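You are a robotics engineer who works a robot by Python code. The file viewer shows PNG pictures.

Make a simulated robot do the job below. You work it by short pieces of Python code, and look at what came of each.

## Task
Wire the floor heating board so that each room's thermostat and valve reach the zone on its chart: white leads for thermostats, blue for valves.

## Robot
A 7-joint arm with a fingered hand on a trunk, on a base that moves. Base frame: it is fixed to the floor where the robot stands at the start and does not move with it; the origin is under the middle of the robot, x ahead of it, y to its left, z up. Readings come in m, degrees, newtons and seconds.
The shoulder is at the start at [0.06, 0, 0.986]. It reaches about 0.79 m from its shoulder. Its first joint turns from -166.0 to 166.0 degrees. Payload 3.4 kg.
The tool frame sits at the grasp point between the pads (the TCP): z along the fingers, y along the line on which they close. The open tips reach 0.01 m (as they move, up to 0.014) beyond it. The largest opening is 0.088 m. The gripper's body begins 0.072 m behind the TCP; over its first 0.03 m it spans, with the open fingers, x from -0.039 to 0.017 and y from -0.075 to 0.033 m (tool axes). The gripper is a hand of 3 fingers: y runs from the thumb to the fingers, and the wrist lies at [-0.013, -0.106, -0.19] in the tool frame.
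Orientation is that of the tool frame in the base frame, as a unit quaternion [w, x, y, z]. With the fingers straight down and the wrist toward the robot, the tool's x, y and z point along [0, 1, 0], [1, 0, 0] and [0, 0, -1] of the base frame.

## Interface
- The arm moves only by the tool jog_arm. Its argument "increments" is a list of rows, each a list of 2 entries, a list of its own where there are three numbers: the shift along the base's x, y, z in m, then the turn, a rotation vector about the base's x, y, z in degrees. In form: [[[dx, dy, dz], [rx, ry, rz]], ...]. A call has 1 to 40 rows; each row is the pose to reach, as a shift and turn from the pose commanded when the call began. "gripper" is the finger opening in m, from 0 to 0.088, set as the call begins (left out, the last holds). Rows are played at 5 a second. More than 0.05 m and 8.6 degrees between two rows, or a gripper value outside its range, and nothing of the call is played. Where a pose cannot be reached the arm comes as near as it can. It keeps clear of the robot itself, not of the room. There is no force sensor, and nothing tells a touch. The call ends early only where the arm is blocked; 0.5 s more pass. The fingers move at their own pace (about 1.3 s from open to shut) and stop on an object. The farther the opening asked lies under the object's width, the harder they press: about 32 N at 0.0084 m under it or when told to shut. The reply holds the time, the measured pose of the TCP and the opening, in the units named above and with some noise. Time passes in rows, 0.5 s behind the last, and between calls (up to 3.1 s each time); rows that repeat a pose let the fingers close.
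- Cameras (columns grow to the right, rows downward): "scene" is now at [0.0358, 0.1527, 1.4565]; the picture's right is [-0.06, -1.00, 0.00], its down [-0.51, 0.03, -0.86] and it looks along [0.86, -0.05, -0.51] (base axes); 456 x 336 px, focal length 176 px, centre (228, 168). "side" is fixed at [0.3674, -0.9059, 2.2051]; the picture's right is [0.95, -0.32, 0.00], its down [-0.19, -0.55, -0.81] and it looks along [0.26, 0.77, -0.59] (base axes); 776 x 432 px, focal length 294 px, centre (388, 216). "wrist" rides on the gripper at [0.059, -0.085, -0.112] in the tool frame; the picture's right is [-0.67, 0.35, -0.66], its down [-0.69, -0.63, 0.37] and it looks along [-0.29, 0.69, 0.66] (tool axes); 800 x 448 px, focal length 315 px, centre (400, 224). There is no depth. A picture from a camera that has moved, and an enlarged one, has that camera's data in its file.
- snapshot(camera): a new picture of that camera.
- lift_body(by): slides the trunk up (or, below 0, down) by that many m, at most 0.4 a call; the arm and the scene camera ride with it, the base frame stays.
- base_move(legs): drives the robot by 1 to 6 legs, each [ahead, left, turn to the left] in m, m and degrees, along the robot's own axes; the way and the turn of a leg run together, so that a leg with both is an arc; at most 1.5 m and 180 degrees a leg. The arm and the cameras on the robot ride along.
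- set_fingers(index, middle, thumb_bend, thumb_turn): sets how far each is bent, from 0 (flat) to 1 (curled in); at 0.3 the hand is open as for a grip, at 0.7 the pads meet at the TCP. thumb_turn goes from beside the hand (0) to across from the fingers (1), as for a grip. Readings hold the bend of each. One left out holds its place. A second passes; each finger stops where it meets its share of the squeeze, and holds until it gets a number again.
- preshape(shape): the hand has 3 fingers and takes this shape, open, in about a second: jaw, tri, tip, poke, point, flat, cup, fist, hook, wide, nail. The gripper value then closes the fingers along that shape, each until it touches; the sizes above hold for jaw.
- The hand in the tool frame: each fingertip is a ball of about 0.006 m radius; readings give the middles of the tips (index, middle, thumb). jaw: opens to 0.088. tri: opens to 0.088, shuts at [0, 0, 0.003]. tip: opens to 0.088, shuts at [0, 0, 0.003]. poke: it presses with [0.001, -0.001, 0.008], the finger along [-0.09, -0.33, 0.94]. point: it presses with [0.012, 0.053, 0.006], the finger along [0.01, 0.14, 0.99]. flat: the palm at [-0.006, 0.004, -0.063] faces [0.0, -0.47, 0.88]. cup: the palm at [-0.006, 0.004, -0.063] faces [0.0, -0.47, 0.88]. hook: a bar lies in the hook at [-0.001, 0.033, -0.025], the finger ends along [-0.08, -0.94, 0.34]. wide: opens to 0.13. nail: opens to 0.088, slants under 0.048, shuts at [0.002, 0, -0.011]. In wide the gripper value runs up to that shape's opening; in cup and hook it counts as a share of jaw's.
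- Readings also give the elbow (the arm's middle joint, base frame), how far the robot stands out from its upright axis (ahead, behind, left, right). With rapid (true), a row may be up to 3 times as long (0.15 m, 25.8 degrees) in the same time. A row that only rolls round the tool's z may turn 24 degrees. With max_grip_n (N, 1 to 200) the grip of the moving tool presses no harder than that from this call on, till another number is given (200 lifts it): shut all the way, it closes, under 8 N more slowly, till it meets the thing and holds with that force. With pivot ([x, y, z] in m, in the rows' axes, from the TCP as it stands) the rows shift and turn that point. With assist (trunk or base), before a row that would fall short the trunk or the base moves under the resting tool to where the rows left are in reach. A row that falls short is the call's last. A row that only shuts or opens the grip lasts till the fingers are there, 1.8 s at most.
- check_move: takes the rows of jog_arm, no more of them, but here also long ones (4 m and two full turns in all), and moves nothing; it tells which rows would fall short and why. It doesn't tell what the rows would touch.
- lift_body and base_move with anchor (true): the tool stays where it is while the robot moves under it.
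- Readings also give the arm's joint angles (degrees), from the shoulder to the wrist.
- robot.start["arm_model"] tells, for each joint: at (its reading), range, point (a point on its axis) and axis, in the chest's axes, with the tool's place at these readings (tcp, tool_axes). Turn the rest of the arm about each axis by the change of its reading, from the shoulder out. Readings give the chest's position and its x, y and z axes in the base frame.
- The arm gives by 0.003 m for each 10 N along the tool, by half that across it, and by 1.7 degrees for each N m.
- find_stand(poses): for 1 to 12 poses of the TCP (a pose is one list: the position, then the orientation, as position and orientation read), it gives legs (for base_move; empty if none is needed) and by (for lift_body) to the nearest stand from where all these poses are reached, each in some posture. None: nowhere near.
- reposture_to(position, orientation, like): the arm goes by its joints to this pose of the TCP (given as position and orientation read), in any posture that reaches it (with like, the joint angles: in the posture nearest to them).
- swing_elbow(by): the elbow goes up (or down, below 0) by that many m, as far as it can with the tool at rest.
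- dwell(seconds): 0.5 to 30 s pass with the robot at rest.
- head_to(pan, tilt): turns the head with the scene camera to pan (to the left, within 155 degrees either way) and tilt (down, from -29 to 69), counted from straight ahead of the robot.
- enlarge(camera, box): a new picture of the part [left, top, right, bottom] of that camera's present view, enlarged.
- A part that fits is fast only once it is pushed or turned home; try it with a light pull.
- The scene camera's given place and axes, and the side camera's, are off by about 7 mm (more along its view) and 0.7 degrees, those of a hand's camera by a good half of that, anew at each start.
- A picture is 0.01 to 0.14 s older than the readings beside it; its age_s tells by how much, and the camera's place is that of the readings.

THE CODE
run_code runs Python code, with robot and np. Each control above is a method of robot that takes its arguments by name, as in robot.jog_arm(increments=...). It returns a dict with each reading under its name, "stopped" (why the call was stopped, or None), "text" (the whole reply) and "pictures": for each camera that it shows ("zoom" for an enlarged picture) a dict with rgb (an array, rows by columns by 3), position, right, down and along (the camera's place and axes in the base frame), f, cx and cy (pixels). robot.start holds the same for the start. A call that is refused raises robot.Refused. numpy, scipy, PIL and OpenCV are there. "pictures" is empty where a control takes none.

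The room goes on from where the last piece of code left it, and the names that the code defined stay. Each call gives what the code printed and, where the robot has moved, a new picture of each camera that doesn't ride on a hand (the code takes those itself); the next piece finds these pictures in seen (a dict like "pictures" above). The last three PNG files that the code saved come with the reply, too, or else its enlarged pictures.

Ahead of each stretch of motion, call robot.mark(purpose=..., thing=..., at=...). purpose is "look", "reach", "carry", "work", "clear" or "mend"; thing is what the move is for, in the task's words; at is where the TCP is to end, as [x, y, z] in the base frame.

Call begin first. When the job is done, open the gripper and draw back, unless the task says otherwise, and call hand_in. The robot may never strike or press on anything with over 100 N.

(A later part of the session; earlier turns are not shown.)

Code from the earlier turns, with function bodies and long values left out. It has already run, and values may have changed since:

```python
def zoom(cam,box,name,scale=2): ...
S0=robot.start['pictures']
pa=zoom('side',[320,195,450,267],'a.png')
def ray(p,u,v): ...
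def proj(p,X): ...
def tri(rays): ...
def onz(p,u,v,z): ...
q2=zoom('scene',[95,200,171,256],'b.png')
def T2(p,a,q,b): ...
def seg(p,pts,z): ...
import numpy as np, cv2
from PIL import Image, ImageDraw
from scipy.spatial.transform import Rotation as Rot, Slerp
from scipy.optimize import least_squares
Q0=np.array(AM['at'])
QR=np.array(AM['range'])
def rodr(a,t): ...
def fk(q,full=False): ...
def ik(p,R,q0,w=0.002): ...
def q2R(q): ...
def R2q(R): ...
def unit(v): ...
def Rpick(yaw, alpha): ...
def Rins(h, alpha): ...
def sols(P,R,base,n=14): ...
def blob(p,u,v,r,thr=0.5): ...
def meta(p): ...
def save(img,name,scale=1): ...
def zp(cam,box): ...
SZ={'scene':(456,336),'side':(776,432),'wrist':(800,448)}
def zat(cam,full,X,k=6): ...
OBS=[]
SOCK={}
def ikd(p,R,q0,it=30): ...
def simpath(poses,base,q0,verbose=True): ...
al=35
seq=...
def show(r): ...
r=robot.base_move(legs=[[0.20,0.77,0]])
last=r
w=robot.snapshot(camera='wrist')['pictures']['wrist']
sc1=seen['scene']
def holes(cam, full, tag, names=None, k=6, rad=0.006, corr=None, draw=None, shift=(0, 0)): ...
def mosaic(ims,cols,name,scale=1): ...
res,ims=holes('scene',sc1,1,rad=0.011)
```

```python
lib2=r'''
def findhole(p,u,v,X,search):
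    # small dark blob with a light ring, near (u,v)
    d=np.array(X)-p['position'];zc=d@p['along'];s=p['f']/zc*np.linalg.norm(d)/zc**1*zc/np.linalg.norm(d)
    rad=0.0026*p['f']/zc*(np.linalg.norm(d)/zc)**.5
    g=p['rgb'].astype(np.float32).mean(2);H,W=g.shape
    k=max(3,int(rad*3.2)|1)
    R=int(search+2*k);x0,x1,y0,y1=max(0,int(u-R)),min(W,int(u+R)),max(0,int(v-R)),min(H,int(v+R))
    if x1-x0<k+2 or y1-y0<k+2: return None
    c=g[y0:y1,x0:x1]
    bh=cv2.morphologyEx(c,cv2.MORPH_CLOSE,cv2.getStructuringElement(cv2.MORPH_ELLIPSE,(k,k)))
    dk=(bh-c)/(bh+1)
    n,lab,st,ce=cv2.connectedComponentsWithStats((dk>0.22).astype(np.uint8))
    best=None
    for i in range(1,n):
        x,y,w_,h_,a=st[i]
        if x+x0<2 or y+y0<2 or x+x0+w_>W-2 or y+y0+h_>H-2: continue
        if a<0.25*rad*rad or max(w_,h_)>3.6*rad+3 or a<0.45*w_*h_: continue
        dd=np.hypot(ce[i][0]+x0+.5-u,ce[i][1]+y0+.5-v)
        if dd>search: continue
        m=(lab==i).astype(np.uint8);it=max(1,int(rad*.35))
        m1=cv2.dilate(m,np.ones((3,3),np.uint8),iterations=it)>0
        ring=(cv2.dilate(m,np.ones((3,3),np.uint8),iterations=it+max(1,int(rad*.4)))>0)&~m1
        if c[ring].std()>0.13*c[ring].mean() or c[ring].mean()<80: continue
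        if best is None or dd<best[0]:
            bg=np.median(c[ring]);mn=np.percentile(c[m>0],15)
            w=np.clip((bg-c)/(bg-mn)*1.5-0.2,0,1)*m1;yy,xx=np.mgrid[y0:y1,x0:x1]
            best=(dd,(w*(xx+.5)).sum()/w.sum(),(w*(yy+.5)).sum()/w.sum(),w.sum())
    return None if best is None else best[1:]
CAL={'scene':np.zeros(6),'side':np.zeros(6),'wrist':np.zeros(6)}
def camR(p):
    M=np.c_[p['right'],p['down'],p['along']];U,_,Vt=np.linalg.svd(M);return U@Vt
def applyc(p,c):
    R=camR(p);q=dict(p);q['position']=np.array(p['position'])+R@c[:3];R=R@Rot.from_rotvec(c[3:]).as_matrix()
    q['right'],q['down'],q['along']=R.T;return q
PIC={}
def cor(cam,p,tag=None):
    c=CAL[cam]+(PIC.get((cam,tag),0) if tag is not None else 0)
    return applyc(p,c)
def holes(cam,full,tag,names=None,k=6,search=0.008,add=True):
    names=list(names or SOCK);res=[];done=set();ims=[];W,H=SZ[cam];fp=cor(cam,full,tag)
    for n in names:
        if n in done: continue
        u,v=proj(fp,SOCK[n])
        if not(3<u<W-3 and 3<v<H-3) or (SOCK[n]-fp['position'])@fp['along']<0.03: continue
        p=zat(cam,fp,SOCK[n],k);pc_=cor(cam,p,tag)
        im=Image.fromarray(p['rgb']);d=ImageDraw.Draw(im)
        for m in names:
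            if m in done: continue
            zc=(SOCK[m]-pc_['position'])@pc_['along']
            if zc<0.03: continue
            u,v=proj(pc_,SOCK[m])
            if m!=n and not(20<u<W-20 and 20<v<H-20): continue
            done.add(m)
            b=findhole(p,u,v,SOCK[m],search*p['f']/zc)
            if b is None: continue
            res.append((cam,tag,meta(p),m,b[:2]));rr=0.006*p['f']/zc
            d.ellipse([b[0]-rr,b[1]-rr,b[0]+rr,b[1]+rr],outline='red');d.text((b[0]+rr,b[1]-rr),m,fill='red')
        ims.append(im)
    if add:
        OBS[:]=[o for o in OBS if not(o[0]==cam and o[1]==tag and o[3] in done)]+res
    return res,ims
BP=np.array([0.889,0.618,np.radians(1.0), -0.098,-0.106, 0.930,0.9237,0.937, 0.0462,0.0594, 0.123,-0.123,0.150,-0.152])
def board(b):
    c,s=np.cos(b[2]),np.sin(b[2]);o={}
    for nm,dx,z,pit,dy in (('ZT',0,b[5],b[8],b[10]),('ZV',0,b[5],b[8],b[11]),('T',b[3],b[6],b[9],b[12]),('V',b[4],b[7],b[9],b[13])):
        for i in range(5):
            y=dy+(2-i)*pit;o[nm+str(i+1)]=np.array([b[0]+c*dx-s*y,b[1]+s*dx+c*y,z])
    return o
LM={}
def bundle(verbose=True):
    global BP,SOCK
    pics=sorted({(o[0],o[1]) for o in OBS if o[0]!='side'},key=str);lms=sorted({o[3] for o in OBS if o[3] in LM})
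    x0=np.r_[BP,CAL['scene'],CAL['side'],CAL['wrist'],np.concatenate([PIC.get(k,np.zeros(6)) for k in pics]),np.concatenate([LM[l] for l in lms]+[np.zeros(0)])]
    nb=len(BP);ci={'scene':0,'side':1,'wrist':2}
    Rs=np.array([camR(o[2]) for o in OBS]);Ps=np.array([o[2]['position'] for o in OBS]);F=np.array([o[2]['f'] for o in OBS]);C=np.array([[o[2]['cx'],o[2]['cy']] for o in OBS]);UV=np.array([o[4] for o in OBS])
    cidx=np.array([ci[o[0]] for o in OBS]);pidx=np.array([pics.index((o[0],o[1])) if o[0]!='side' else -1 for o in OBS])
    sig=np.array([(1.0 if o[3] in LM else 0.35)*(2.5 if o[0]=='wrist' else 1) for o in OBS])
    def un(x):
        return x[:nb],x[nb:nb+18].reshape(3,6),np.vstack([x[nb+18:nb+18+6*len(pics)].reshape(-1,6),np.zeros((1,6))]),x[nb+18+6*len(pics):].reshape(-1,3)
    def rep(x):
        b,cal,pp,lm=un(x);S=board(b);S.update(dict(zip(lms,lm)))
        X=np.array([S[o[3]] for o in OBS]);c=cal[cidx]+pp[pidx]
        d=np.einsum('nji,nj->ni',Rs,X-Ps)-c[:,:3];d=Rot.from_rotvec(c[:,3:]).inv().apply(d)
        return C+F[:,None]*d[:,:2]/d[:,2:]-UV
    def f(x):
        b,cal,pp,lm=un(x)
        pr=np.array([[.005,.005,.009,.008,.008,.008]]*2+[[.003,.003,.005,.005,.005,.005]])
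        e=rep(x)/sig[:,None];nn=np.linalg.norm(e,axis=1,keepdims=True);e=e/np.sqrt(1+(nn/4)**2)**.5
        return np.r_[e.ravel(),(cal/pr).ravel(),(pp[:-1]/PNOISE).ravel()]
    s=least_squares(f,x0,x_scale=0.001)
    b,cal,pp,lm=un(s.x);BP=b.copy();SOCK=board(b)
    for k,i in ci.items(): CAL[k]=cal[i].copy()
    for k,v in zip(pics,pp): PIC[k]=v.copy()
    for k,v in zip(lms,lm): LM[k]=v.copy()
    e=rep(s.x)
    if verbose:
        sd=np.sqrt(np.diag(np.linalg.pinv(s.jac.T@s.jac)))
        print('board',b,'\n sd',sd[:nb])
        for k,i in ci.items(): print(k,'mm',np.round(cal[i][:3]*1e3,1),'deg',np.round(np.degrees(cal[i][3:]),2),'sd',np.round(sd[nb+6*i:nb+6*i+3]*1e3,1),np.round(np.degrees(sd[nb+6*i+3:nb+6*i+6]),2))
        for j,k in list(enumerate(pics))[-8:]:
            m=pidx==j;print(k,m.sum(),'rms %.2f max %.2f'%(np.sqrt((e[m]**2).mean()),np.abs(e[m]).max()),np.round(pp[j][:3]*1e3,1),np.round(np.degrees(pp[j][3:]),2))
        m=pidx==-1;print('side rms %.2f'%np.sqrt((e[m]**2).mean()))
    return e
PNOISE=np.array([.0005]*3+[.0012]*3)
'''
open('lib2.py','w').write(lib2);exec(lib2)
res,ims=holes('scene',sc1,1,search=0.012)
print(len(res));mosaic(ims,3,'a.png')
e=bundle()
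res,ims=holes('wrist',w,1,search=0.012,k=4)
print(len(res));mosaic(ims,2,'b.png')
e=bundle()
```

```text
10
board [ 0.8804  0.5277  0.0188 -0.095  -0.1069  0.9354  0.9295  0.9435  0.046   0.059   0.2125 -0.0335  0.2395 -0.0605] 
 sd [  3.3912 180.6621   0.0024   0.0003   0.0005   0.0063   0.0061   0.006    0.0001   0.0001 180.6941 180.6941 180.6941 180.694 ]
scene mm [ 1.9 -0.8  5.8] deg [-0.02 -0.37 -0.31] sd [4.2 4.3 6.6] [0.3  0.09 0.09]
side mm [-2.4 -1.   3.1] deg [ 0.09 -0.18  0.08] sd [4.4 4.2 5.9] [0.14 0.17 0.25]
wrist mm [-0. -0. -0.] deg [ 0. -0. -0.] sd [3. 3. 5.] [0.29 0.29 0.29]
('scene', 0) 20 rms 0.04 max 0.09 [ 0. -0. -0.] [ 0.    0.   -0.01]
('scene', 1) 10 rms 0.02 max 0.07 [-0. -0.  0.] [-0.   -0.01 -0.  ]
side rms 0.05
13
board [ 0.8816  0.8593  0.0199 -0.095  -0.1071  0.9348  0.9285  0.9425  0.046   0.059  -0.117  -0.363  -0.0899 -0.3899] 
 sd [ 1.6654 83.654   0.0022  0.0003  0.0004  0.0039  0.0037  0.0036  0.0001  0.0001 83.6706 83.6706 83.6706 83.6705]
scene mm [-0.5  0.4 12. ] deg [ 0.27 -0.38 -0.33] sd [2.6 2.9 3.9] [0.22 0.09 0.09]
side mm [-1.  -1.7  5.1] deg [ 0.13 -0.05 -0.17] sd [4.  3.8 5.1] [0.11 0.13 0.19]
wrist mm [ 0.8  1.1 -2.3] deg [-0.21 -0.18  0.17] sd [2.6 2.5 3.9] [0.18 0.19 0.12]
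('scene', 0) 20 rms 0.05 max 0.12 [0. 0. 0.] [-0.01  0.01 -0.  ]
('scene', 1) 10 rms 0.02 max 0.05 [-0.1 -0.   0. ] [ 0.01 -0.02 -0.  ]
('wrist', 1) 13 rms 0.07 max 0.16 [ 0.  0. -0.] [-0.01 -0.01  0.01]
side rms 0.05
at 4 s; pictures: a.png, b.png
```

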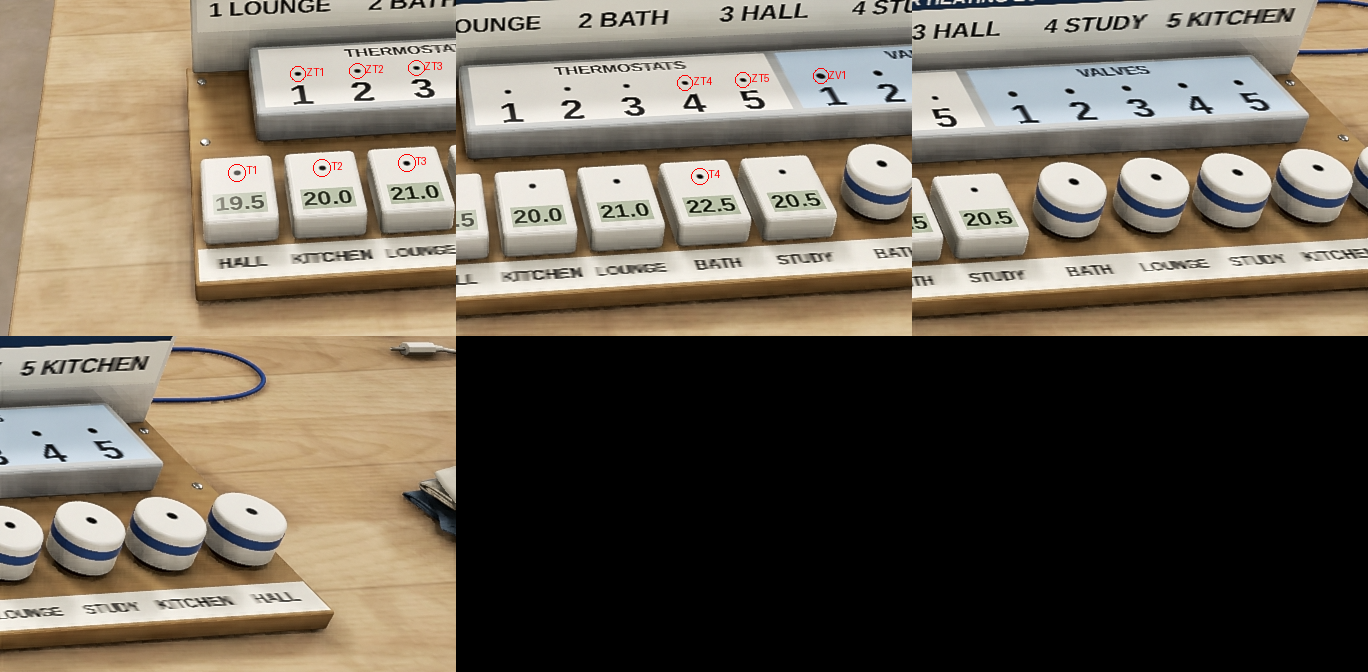

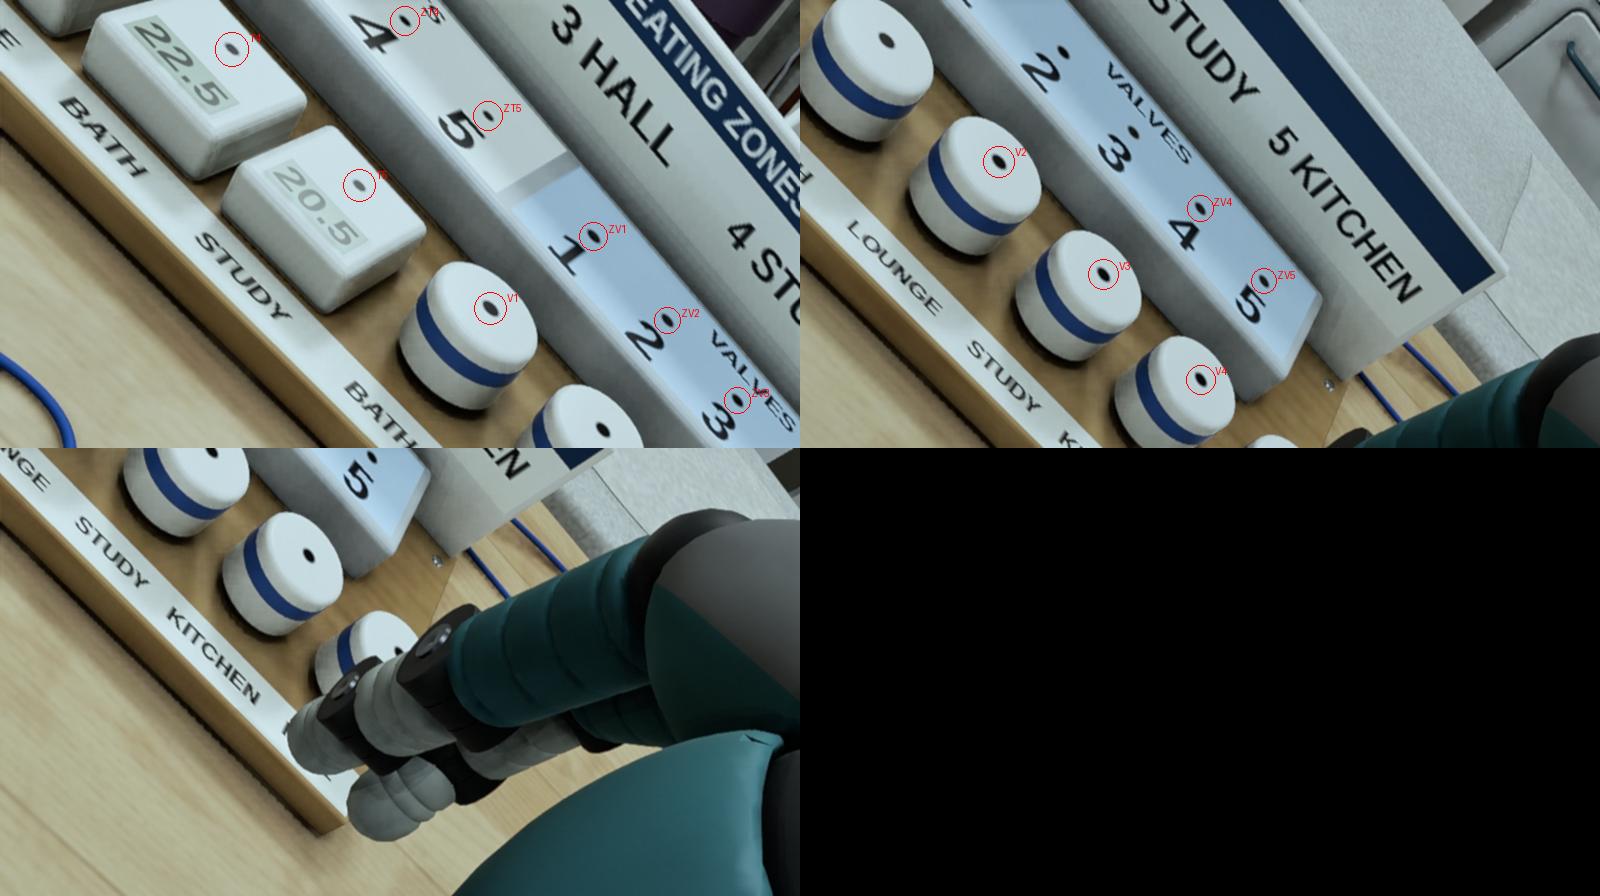

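```python
lib2=lib2.replace("return np.r_[e.ravel(),(cal/pr).ravel(),(pp[:-1]/PNOISE).ravel()]","return np.r_[e.ravel(),(cal/pr).ravel(),(pp[:-1]/PNOISE).ravel(),(b[10]+b[11])*1e5,EXTRA(cal)]")
lib2=lib2.replace("(1.0 if o[3] in LM else 0.35)*(2.5 if o[0]=='wrist' else 1)","(1.0 if o[3] in LM else 0.15)*(2.5 if o[0]=='wrist' else 1)")
lib2=lib2.replace("PNOISE=np.array([.0005]*3+[.0012]*3)","PNOISE=np.array([.00015]*3+[.0003]*3)\ndef EXTRA(cal): return np.zeros(0)")
lib2=lib2.replace("if a<0.25*rad*rad or max(w_,h_)>3.6*rad+3 or a<0.45*w_*h_","if a<0.25*rad*rad or max(w_,h_)>3.6*rad+3 or a<0.4*w_*h_").replace("k=max(3,int(rad*3.2)|1)","k=max(3,int(rad*3.6)|1)").replace("c[ring].std()>0.13*c[ring].mean()","c[ring].std()>0.17*c[ring].mean()")
open('lib2.py','w').write(lib2);exec(lib2)
lib3=r'''
MOUNT=[]
ST={}
def addmount(r,w):
    R=q2R(r['orientation']);MOUNT.append((R.T@(w['position']-np.array(r['position'])),R.T@camR(w)))
def mount():
    return np.mean([m[0] for m in MOUNT],0),Rot.from_matrix(np.array([m[1] for m in MOUNT])).mean().as_matrix()
def toolpose(w):
    t,Rm=mount();R=camR(w)@Rm.T;return w['position']-R@t,R
TAG=[1]
def after(r,quiet=False):
    w=robot.snapshot(camera='wrist')['pictures']['wrist'];addmount(r,w);TAG[0]+=1
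    ST.update(r=r,w=w,tag=TAG[0],sc=robot.snapshot(camera='scene')['pictures']['scene']);ST['P'],ST['R']=toolpose(w)
    if not quiet:
        s='t %.1f P %s gap %.4f q %s'%(r['time_s'],np.round(ST['P'],4),r['finger_gap'],np.round(r['joint angles']).astype(int))
        if 'cP' in ST: s+=' | off mm %s deg %s'%(np.round((ST['P']-ST['cP'])*1e3,1),np.round(np.degrees(Rot.from_matrix(ST['R']@ST['cR'].T).as_rotvec()),1))
        print(s)
        if r['stopped']: print('STOPPED',r['stopped'])
        t=[l for l in r['text'].split('\n') if l.split(':')[0] not in r and l.strip()]
        if t: print(t)
def resync(): ST['cP'],ST['cR']=ST['P'].copy(),ST['R'].copy()
def path(wps,v=0.04,wv=7.5,blend=0.05,ease=True,start=None,vend=None):
    P=[ST['cP'] if start is None else start[0]]+[np.array(p,float) for p,_ in wps];R=[ST['cR'] if start is None else start[1]]+[r for _,r in wps]
    pp=[];qq=[]
    for i in range(len(P)-1):
        rv=Rot.from_matrix(R[i+1]@R[i].T).as_rotvec();L=max(np.linalg.norm(P[i+1]-P[i])/v,np.degrees(np.linalg.norm(rv))/wv)
        n=max(2,int(L*20))
        for s in np.arange(n)/n: pp.append(P[i]+s*(P[i+1]-P[i]));qq.append((Rot.from_rotvec(s*rv)*Rot.from_matrix(R[i])).as_quat())
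    pp.append(P[-1]);qq.append(Rot.from_matrix(R[-1]).as_quat());pp=np.array(pp);qq=np.array(qq)
    for i in range(1,len(qq)):
        if qq[i]@qq[i-1]<0: qq[i]*=-1
    A=np.c_[pp,qq];k=int(blend/v*20)
    if k>0 and len(P)>2:
        B=A.copy();N=len(A)
        for i in range(N):
            m=min(k,i,N-1-i);B[i]=A[i-m:i+m+1].mean(0)
        A=B
    A[:,3:]/=np.linalg.norm(A[:,3:],axis=1)[:,None]
    dp=np.linalg.norm(np.diff(A[:,:3],axis=0),axis=1)/v;dr=np.degrees(2*np.arccos(np.clip((A[1:,3:]*A[:-1,3:]).sum(1),-1,1)))/wv
    s=np.r_[0,np.cumsum(np.maximum(np.maximum(dp,dr),1e-9))];L=s[-1]
    n=max(1,int(np.ceil(L-1e-6)));wt=np.ones(n)
    if ease and L>1.5:
        n=int(np.ceil(L+1.3));wt=np.ones(n);wt[0]=.5;wt[-1]=.35
        if n>3: wt[-2]=.85
    ss=np.cumsum(wt)/wt.sum()*L
    out=[]
    for t in ss:
        a=np.array([np.interp(t,s,A[:,j]) for j in range(7)]);out.append((a[:3],Rot.from_quat(a[3:]).as_matrix()))
    return out
def rows(ps): return [[(p-ST['cP']).round(5).tolist(),np.degrees(Rot.from_matrix(R@ST['cR'].T).as_rotvec()).round(3).tolist()] for p,R in ps]
def play(ps,quiet=False,**kw):
    while ps:
        c,ps=ps[:40],ps[40:]
        r=robot.jog_arm(increments=rows(c),**kw);kw.pop('gripper',None)
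        ST['cP'],ST['cR']=c[-1][0].copy(),c[-1][1].copy();after(r,quiet)
        if r['stopped'] or np.linalg.norm(ST['P']-ST['cP'])>0.012:
            print('!! short',r['text'][:600]);resync();return False
    return True
def go(wps,v=0.04,wv=7.5,blend=0.05,**kw): return play(path(wps,v,wv,blend),**kw)
def check(wps,**kw):
    r=robot.check_move(increments=rows(path(wps,**kw)[:40]));print(r['text']);return r
def grip(g,**kw): return play([(ST['cP'],ST['cR'])],gripper=g,**kw)
def drive(legs,**kw):
    r=robot.base_move(legs=legs,**kw);ST.pop('cP',None);after(r);resync();print('base',r['robot x, y, heading'])
def tipsW(): return [ST['P']+ST['R']@np.array(t) for t in ST['r']['fingertips']]
def circ(d,p,X,rad,col='red',sc=1):
    u,v=proj(p,X)*sc;rr=rad*p['f']/((X-p['position'])@p['along'])*sc;d.ellipse([u-rr,v-rr,u+rr,v+rr],outline=col)
'''
open('lib3.py','w').write(lib3);exec(lib3)
addmount(robot.start,S0['wrist']);after(last);resync();print(mount())
ST['tag']=1;TAG[0]=1
res,ims=holes('scene',sc1,1,search=0.012);print(len(res))
e=bundle()
ims=[]
for X in (tipsW()[0],tipsW()[2]):
    p=zat('wrist',ST['w'],X);im=Image.fromarray(p['rgb']);d=ImageDraw.Draw(im)
    for t in tipsW(): circ(d,p,t,0.006,'red');circ(d,cor('wrist',p),t,0.006,'yellow')
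    ims.append(im)
mosaic(ims,2,'a.png')
```

```text
t 4.3 P [0.4312 0.4507 1.127 ] gap 0.0876 q [-10 -18 -70  87  15  81 -62]
(array([ 0.0592, -0.0859, -0.1115]), array([[-0.6702, -0.685 , -0.2855],
       [ 0.3475, -0.6296,  0.6948],
       [-0.6558,  0.3664,  0.6601]]))
9
board [ 0.8853  0.6194  0.0197 -0.095  -0.107   0.9341  0.9279  0.9419  0.046   0.059   0.1229 -0.1229  0.15   -0.1499] 
 sd [0.0033 0.0025 0.001  0.0001 0.0002 0.0033 0.0032 0.0031 0.     0.     0.0001 0.0001 0.0001 0.0002]
scene mm [-0.7  0.4 12.3] deg [ 0.19 -0.38 -0.33] sd [2.5 2.5 3.5] [0.15 0.03 0.03]
side mm [-1.1 -1.5  6.7] deg [ 0.12 -0.07 -0.11] sd [3.3 3.  3.4] [0.07 0.08 0.13]
wrist mm [ 0.9  1.2 -2.6] deg [-0.3  -0.28  0.15] sd [2.5 2.4 3.5] [0.12 0.12 0.05]
('scene', 0) 20 rms 0.04 max 0.09 [0. 0. 0.] [-0.  0.  0.]
('scene', 1) 9 rms 0.02 max 0.04 [-0. -0. -0.] [ 0. -0. -0.]
('wrist', 1) 13 rms 0.03 max 0.06 [ 0.  0. -0.] [-0. -0.  0.]
side rms 0.05
at 4 s; pictures: a.png
```

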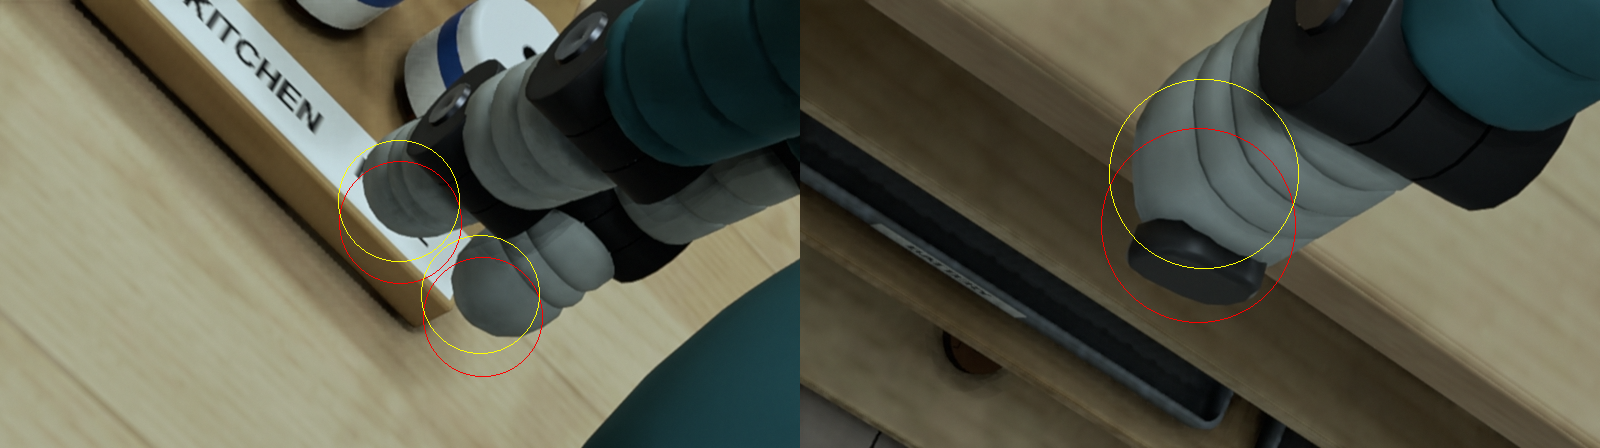

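```python
def grid(p,step=50,sc=1):
    im=Image.fromarray(p['rgb'])
    if sc!=1: im=im.resize((int(im.width*sc),int(im.height*sc)),Image.LANCZOS)
    return im
X=np.array([0.578,0.50,0.887])
pw=zat('wrist',cor('wrist',ST['w']),X);ps=zat('scene',cor('scene',ST['sc']),X)
save(pw['rgb'],'a.png');save(ps['rgb'],'b.png',2)
```

```text
at 4 s; pictures: a.png, b.png
```

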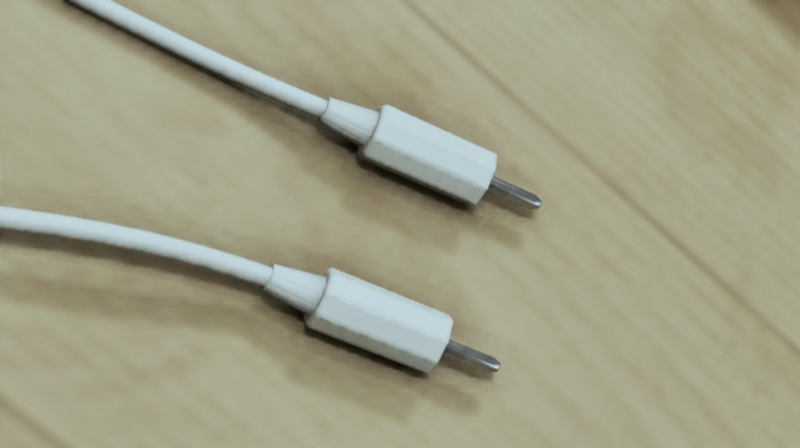

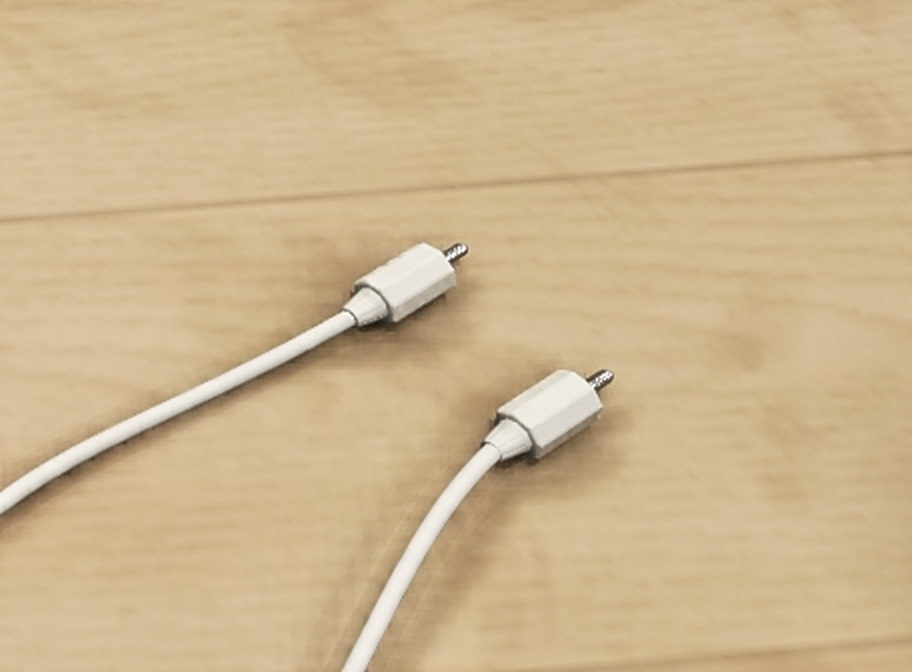

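```python
def lm(name,obs):
    for cam,tag,p,uv in obs: OBS.append((cam,tag,meta(p),name,uv))
    LM[name]=tri([ray(cor(o[0],o[2],o[1]),*o[4]) for o in OBS if o[3]==name])[0]
h=lambda u,v:(u/2,v/2)
lm('WFA_t',[('scene',0,q2,h(594,208)),('side',0,pa,h(409,735)),('scene',1,ps,h(466,247)),('wrist',1,pw,(541,205))])
lm('WFA_b',[('scene',0,q2,h(438,254)),('side',0,pa,h(354,683)),('scene',1,ps,h(349,318)),('wrist',1,pw,(324,109))])
lm('WFB_t',[('scene',0,q2,h(602,291)),('side',0,pa,h(344,769)),('scene',1,ps,h(612,373)),('wrist',1,pw,(500,367))])
lm('WFB_b',[('scene',0,q2,h(438,341)),('side',0,pa,h(288,716)),('scene',1,ps,h(490,450)),('wrist',1,pw,(268,277))])
e=bundle();print(e[-16:].round(1).T)
for k,v in LM.items(): print(k,v)
print(np.linalg.norm(LM['WFA_t']-LM['WFA_b']),np.linalg.norm(LM['WFB_t']-LM['WFB_b']))
pwc=cor('wrist',pw,1)
def online(p,uv,A,B):
    o,d=ray(p,*uv);a=unit(B-A);M=np.c_[a,-d];t=np.linalg.lstsq(M,o-A,rcond=None)[0];return t[0],np.linalg.norm(A+a*t[0]-o-d*t[1])
for uv in [(497,153),(478,204),(384,105),(360,151),(492,177),(488,187),(330,97),(320,119)]: print(uv,np.round(np.array(online(pwc,uv,LM['WFA_t'],LM['WFA_b']))*1e3,1))
```

```text
board [ 0.8851  0.6194  0.0195 -0.0949 -0.107   0.9342  0.928   0.942   0.046   0.059   0.123  -0.123   0.15   -0.1499] 
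 sd [0.0032 0.0025 0.001  0.0001 0.0002 0.0032 0.0031 0.0031 0.     0.     0.0001 0.0001 0.0001 0.0002]
scene mm [-0.7  0.  12. ] deg [ 0.16 -0.37 -0.33] sd [2.5 2.5 3.5] [0.15 0.03 0.03]
side mm [-1.  -0.8  7.4] deg [ 0.13 -0.08 -0.1 ] sd [3.3 3.  3.3] [0.06 0.07 0.13]
wrist mm [ 0.9  1.1 -3. ] deg [-0.32 -0.28  0.16] sd [2.5 2.4 3.5] [0.12 0.12 0.05]
('scene', 0) 24 rms 0.16 max 0.70 [0. 0. 0.] [-0. -0.  0.]
('scene', 1) 13 rms 0.21 max 0.65 [-0. -0. -0.] [ 0. -0. -0.]
('wrist', 1) 17 rms 0.51 max 1.96 [ 0.  0. -0.] [-0. -0.  0.]
side rms 0.33
[[ 0.5 -0.4 -0.3 -0.2 -0.1  0.1  0.2 -0.7 -0.3 -0.1 -0.4  0.6 -0.4  1.5  0.6 -0.7]
 [-0.  -1.  -0.1  1.2 -0.4  0.6  0.  -0.3 -0.2 -0.3 -0.1  2.  -0.7  1.1  0.7 -1.4]]
WFA_t [0.6035 0.4808 0.8897]
WFA_b [0.5843 0.5272 0.8901]
WFB_t [0.5648 0.4648 0.89  ]
WFB_b [0.5461 0.5115 0.8902]
0.050269970023600265 0.05032059877687411
(497, 153) [13.9  6.7]
(478, 204) [12.8  5.2]
(384, 105) [39.7  6. ]
(360, 151) [40.  5.]
(492, 177) [12.6  1.5]
(488, 187) [12.4  0.9]
(330, 97) [50.1  2.8]
(320, 119) [50.   2.2]
at 4 s; pictures: none, as the robot has not moved
```

```python
AL=35
def yawof(tip,boot): d=tip-boot;return np.degrees(np.arctan2(d[1],d[0]))
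def grasp_pose(tip,boot,s=0.031,al=None,zax=None):
    al=al or AL;d=unit((tip-boot)*[1,1,0]);R=Rpick(yawof(tip,boot),al)
    G=tip-d*s;G[2]=(zax if zax is not None else (tip[2]+boot[2])/2)+0.0005+0.005*np.sin(np.radians(al))
    return G-R[:,2]*0.005,R
Pg,Rg=grasp_pose(LM['WFA_t'],LM['WFA_b']);print(Pg)
wp=[(Pg+[0,0,0.10],Rg),(Pg+[0,0,0.035],Rg)]
r=check(wp)
if 'short' not in r['text'] or 'no row' in r['text'].lower():
    robot.mark(purpose='reach',thing='white lead',at=Pg.tolist())
    go(wp,gripper=0.026);print(ST['r']['fingertips'],ST['r']['bend'])
    save(ST['w']['rgb'],'a.png')
```

```text
[0.5906 0.5121 0.8974]
every row is in reach
fingertips at the last pose, as now bent (base frame): [[0.636, 0.534, 0.928], [0.641, 0.523, 0.935], [0.546, 0.493, 0.931]]
t 6.9 P [0.5917 0.5151 0.9328] gap 0.0249 q [-30 -22 -67 133  11  11 -89] | off mm [1.1 3.1 0.4] deg [ 0.1 -0.3 -0.1]
[[0.0055, 0.0192, 0.003], [-0.008, 0.019, 0.003], [0.0006, -0.0205, 0.003]] [0.58, 0.58, 0.59, 1.0]
at 7 s; pictures: scene, side, a.png
```

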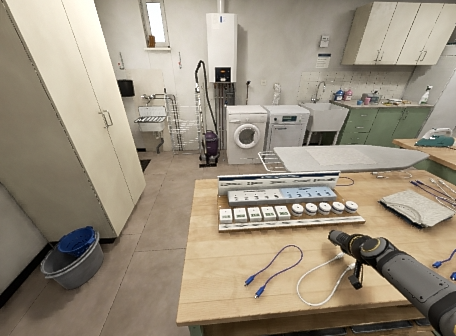

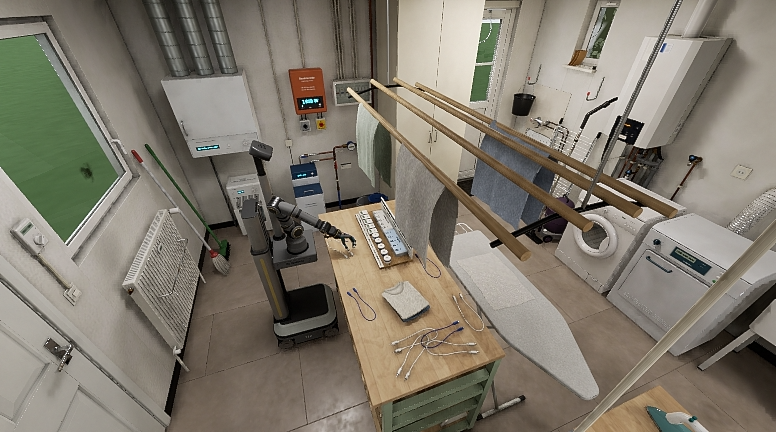

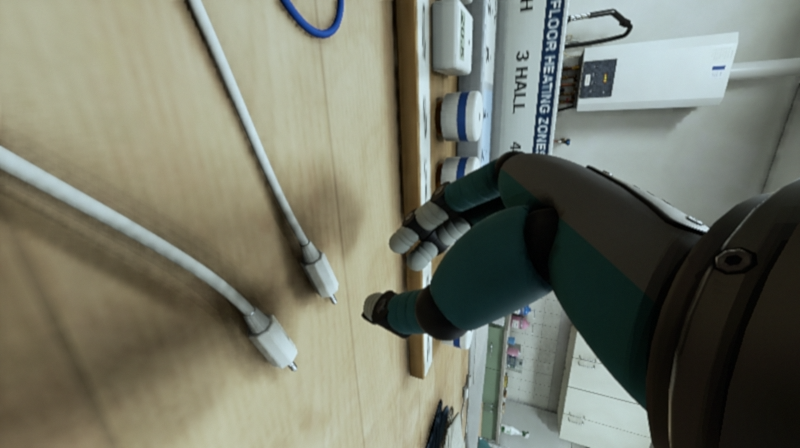

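```python
t=ST['tag'];wc=cor('wrist',ST['w'])
pw2=zat('wrist',wc,(LM['WFA_t']+LM['WFA_b']+LM['WFB_t']+LM['WFB_b'])/4,k=2.8)
im=Image.fromarray(pw2['rgb']);d=ImageDraw.Draw(im)
for k in LM: 
    circ(d,cor('wrist',pw2),LM[k],0.0004,'red');print(k,proj(cor('wrist',pw2),LM[k]))
save(im,'a.png',1.5)
p=zat('wrist',wc,ST['P'],k=4);im=Image.fromarray(p['rgb']);d=ImageDraw.Draw(im)
for x in tipsW(): circ(d,cor('wrist',p),x,0.0055,'yellow');print(proj(cor('wrist',p),x))
save(im,'b.png')
p=zat('scene',cor('scene',ST['sc']),ST['P']+[-0.03,0.03,0],k=4);im=Image.fromarray(p['rgb']);d=ImageDraw.Draw(im)
for x in tipsW(): circ(d,cor('scene',p),x,0.0055,'yellow')
save(im,'c.png',2)
print(mount(),[m[0] for m in MOUNT])
```

```text
WFA_t [495.5276 211.6147]
WFA_b [413.6418  44.9209]
WFB_t [386.997 399.323]
WFB_b [261.9736 236.9394]
[411.5851  94.4233]
[478.5818 161.4374]
[313.5373 364.1245]
(array([ 0.0594, -0.0858, -0.1117]), array([[-0.6704, -0.6852, -0.2849],
       [ 0.3475, -0.629 ,  0.6954],
       [-0.6557,  0.3672,  0.6598]])) [array([ 0.0608, -0.0856, -0.1114]), array([ 0.0576, -0.0861, -0.1115]), array([ 0.0597, -0.0856, -0.1122])]
at 7 s; pictures: a.png, b.png, c.png
```

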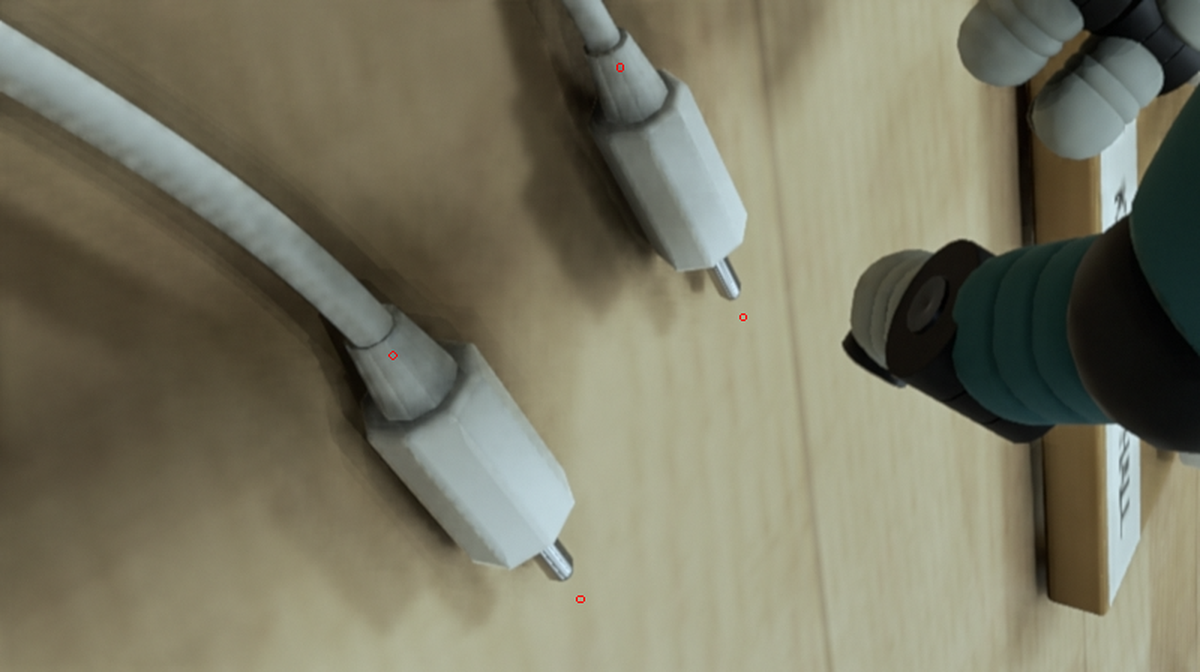

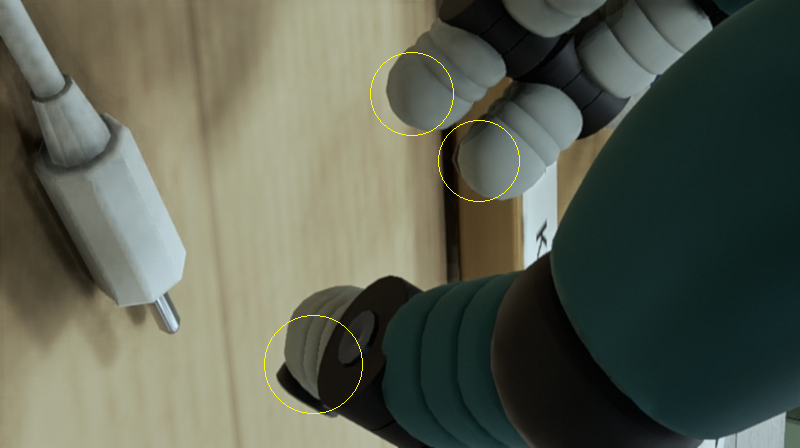

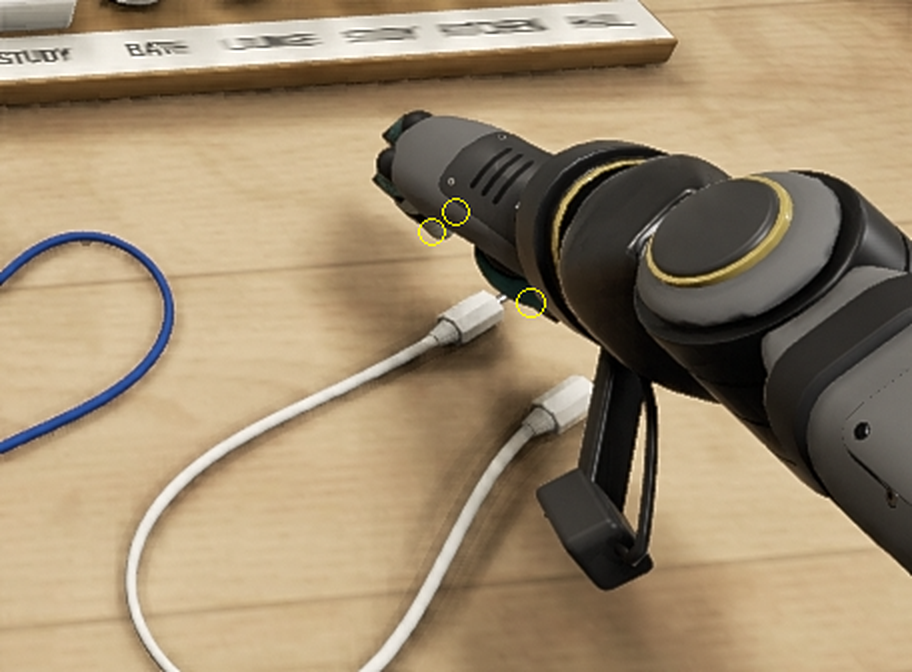

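```python
for k,uv in (('WFA_t',(735,298)),('WFA_b',(607,42)),('WFB_t',(568,578)),('WFB_b',(371,326))):
    OBS.append(('wrist',t,meta(pw2),k,(uv[0]/1.5,uv[1]/1.5)))
p=zat('wrist',wc,ST['P'],k=4)
FT=[(meta(p),ST['r']['fingertips'][0],(422,90)),(meta(p),ST['r']['fingertips'][1],(494,163))]
def EXTRA(cal):
    t_,Rm=mount();out=[]
    for p,X,uv in FT:
        d=Rm.T@(np.array(X)-t_)-cal[2][:3];d=Rot.from_rotvec(cal[2][3:]).inv().apply(d)
        out+=list((np.array([p['cx'],p['cy']])+p['f']*d[:2]/d[2]-uv)/p['f']*d[2]/0.001)
    return np.array(out)
e=bundle();print(e[-4:].round(1),EXTRA(np.array([CAL['scene'],CAL['side'],CAL['wrist']])))
for k,v in LM.items(): print(k,v)
```

```text
board [ 0.8855  0.6206  0.0195 -0.095  -0.1071  0.9299  0.9237  0.9378  0.046   0.059   0.123  -0.123   0.15   -0.1501] 
 sd [0.0017 0.0008 0.001  0.0001 0.0002 0.001  0.0009 0.001  0.     0.     0.0001 0.0001 0.0001 0.0001]
scene mm [-1.6  3.6 14.4] deg [ 0.17 -0.39 -0.32] sd [0.9 1.4 1.8] [0.13 0.03 0.03]
side mm [-1.7  1.5  9.8] deg [ 0.13 -0.06 -0.11] sd [2.2 2.2 2.3] [0.06 0.07 0.11]
wrist mm [-1.5  2.2 -0.2] deg [-0.29 -0.37  0.13] sd [0.6 0.7 1.9] [0.1  0.1  0.05]
('scene', 0) 24 rms 0.13 max 0.57 [0. 0. 0.] [-0.  0. -0.]
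('scene', 1) 13 rms 0.22 max 0.96 [-0. -0. -0.] [ 0.   -0.01  0.  ]
('wrist', 1) 17 rms 0.73 max 2.37 [-0.1 -0.1  0. ] [ 0. -0.  0.]
('wrist', 2) 4 rms 1.10 max 1.55 [ 0.   0.1 -0. ] [-0.  0. -0.]
side rms 0.40
[[-0.7  1.3]
 [ 0.2  1.5]
 [-0.3  1.1]
 [ 1.3  1.4]] [ 1.2877 -0.1918  0.7387 -0.8216]
WFA_t [0.6041 0.4819 0.8853]
WFA_b [0.5849 0.5284 0.8856]
WFB_t [0.5655 0.466  0.8855]
WFB_b [0.5468 0.5127 0.8853]
at 7 s; pictures: 066_zoom.png
```

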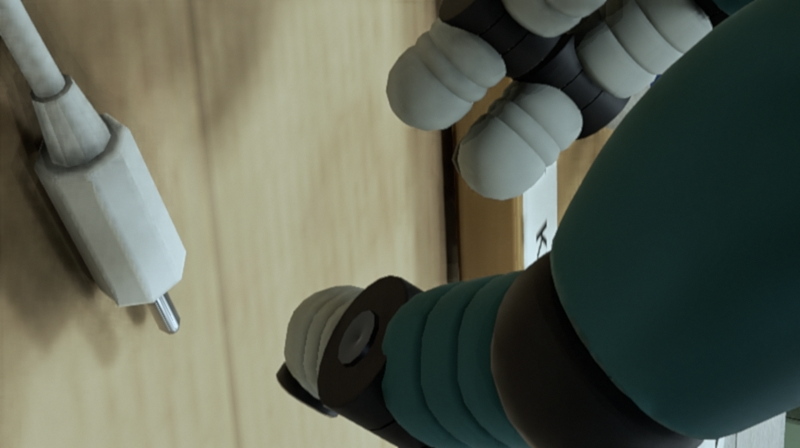

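```python
TZ=0.880
def grasp_pose(tip,boot,s=0.031,al=None,zax=0.886):
    al=al or AL;d=unit((tip-boot)*[1,1,0]);R=Rpick(yawof(tip,boot),al)
    G=tip-d*s;G[2]=zax+0.0003+0.005*np.sin(np.radians(al))
    return G-R[:,2]*0.003,R
Pg,Rg=grasp_pose(LM['WFA_t'],LM['WFA_b']);print(Pg)
resync()
go([(Pg,Rg)],v=0.015)
p=zat('wrist',cor('wrist',ST['w']),ST['P'],k=4);save(p['rgb'],'a.png')
grip(0.0);print(ST['r']['fingertips'],ST['r']['bend'])
p=zat('wrist',cor('wrist',ST['w']),ST['P'],k=4);save(p['rgb'],'b.png')
```

```text
[0.5916 0.5122 0.8916]
t 8.3 P [0.5918 0.5111 0.8927] gap 0.0250 q [-46 -24 -84 135  10   3 -93] | off mm [ 0.2 -1.1  1.1] deg [-0.4  0.1 -0.1]
t 9.8 P [0.5913 0.5107 0.8952] gap 0.0041 q [-45 -24 -84 135  10   4 -93] | off mm [-0.3 -1.5  3.6] deg [-0.4  0.1 -0.2]
[[0.0046, 0.0028, 0.0002], [-0.0092, 0.006, 0.0033], [-0.0036, 0.0015, -0.0014]] [0.72, 0.7, 0.72, 1.0]
at 10 s; pictures: scene, side, a.png, b.png
```

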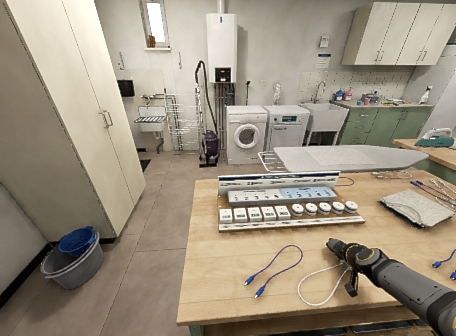

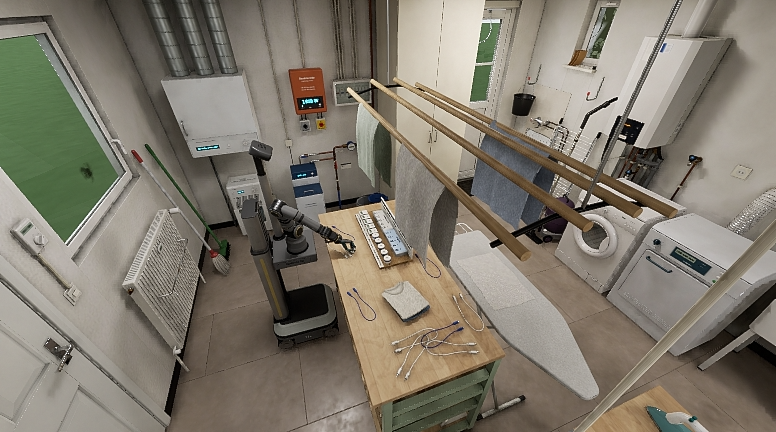

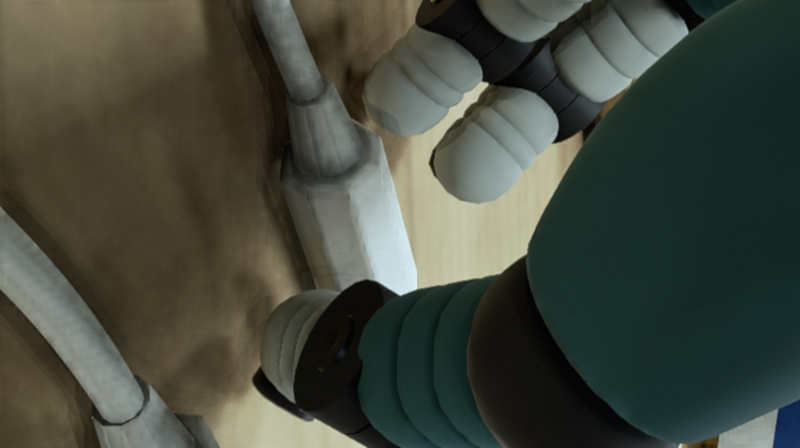

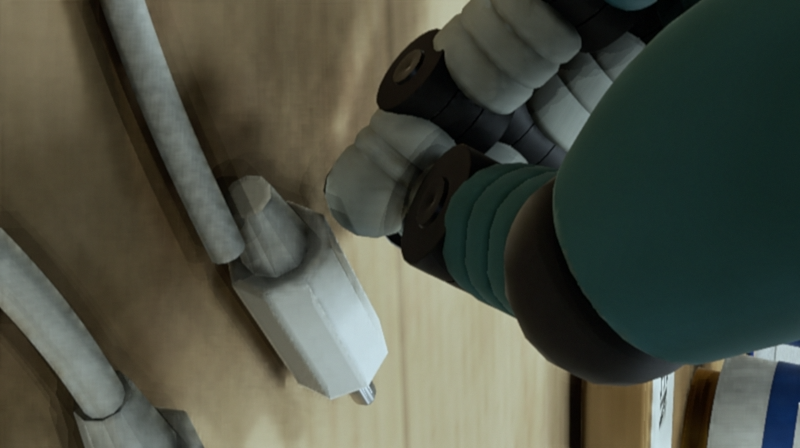

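```python
w2=robot.snapshot(camera='wrist')['pictures']['wrist']
p=zat('wrist',cor('wrist',w2),ST['P'],k=3);save(p['rgb'],'a.png')
robot.mark(purpose='mend',thing='white lead',at=(Pg+[0,0,0.035]).tolist())
AL=40
go([(Pg+[0,0,0.035],Rpick(-67.5,AL))],v=0.02)
r=robot.preshape(shape='tip');after(r);print(r['fingertips'],r['bend'])
save(ST['w']['rgb'],'b.png')
```

```text
t 12.0 P [0.5908 0.5105 0.9261] gap 0.0000 q [-30 -22 -68 136  10   4 -91] | off mm [-0.8 -1.7 -0.5] deg [-0.2  0.2  0.1]
t 12.9 P [0.5911 0.5105 0.9261] gap 0.0799 q [-31 -22 -68 136  10   4 -91] | off mm [-0.6 -1.6 -0.5] deg [-0.2  0.2  0.1]
[[0.0018, 0.044, 0.0046], [-0.0068, -0.0052, -0.0365], [-0.0016, -0.0448, 0.0029]] [0.34, 0.92, 0.32, 1.0]
at 13 s; pictures: scene, side, a.png, b.png
```

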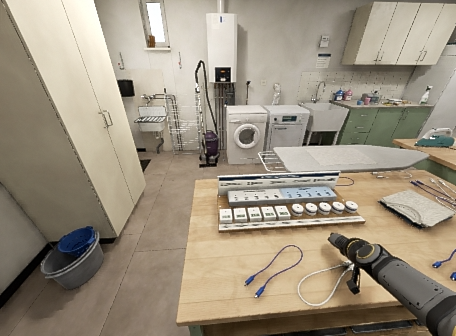

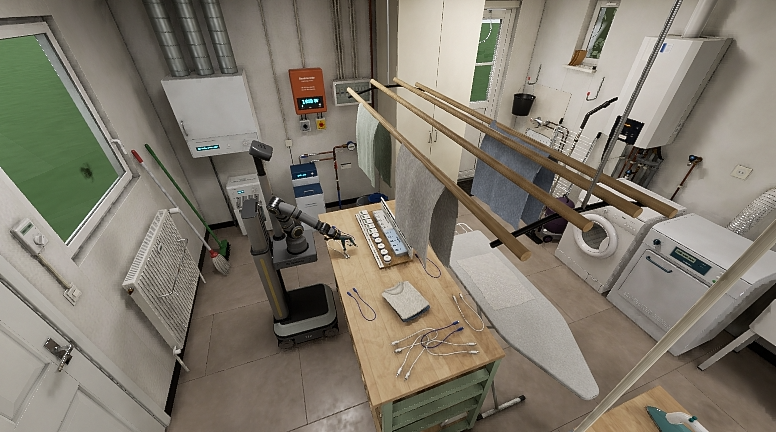

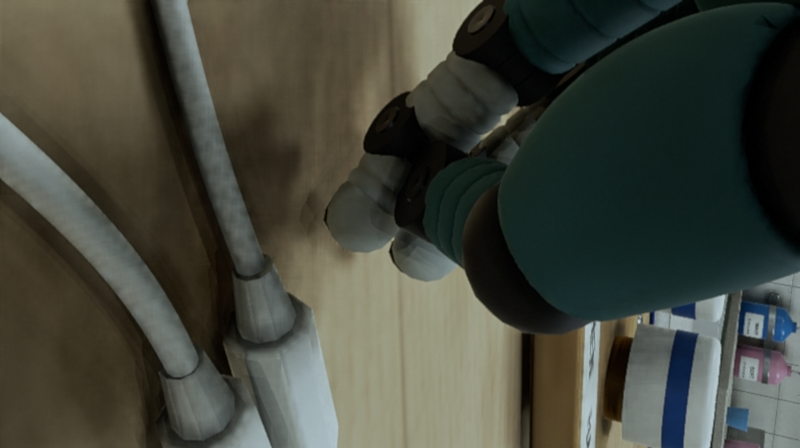

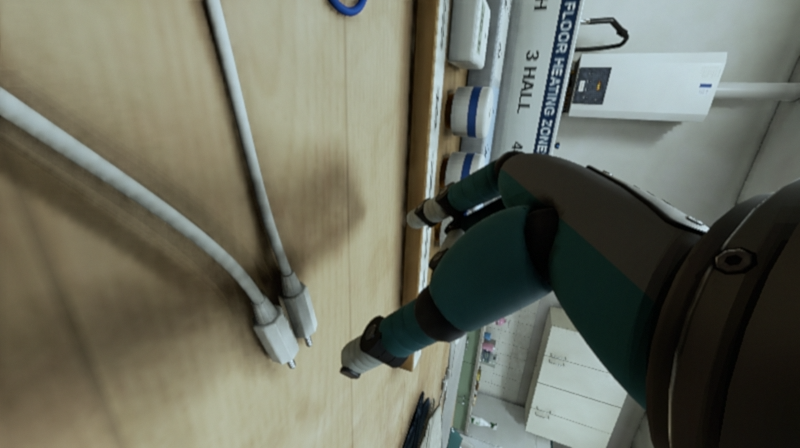

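```python
print(r['position'],[m[0] for m in MOUNT])
w2=robot.snapshot(camera='wrist')['pictures']['wrist']
X=np.array([0.56,0.495,0.886])
pw=zat('wrist',cor('wrist',w2),X,k=3);save(pw['rgb'],'a.png')
ps=zat('scene',cor('scene',ST['sc']),X+[0.01,0.01,0.01]);save(ps['rgb'],'b.png',2)
print(robot.check_move(increments=[[[0,0,0],[0,0,0]]])['text']);print(ST['P'])
```

```text
[0.5909, 0.5108, 0.9256] [array([ 0.0608, -0.0856, -0.1114]), array([ 0.0576, -0.0861, -0.1115]), array([ 0.0597, -0.0856, -0.1122]), array([ 0.0596, -0.0843, -0.1113]), array([ 0.0606, -0.0853, -0.1119]), array([ 0.0591, -0.0851, -0.1121]), array([ 0.059 , -0.0851, -0.1121])]
every row is in reach
fingertips at the last pose, as now bent (base frame): [[0.634, 0.526, 0.923], [0.58, 0.526, 0.96], [0.546, 0.49, 0.925]]
[0.5911 0.5105 0.9261]
at 13 s; pictures: scene, side, a.png, b.png
```

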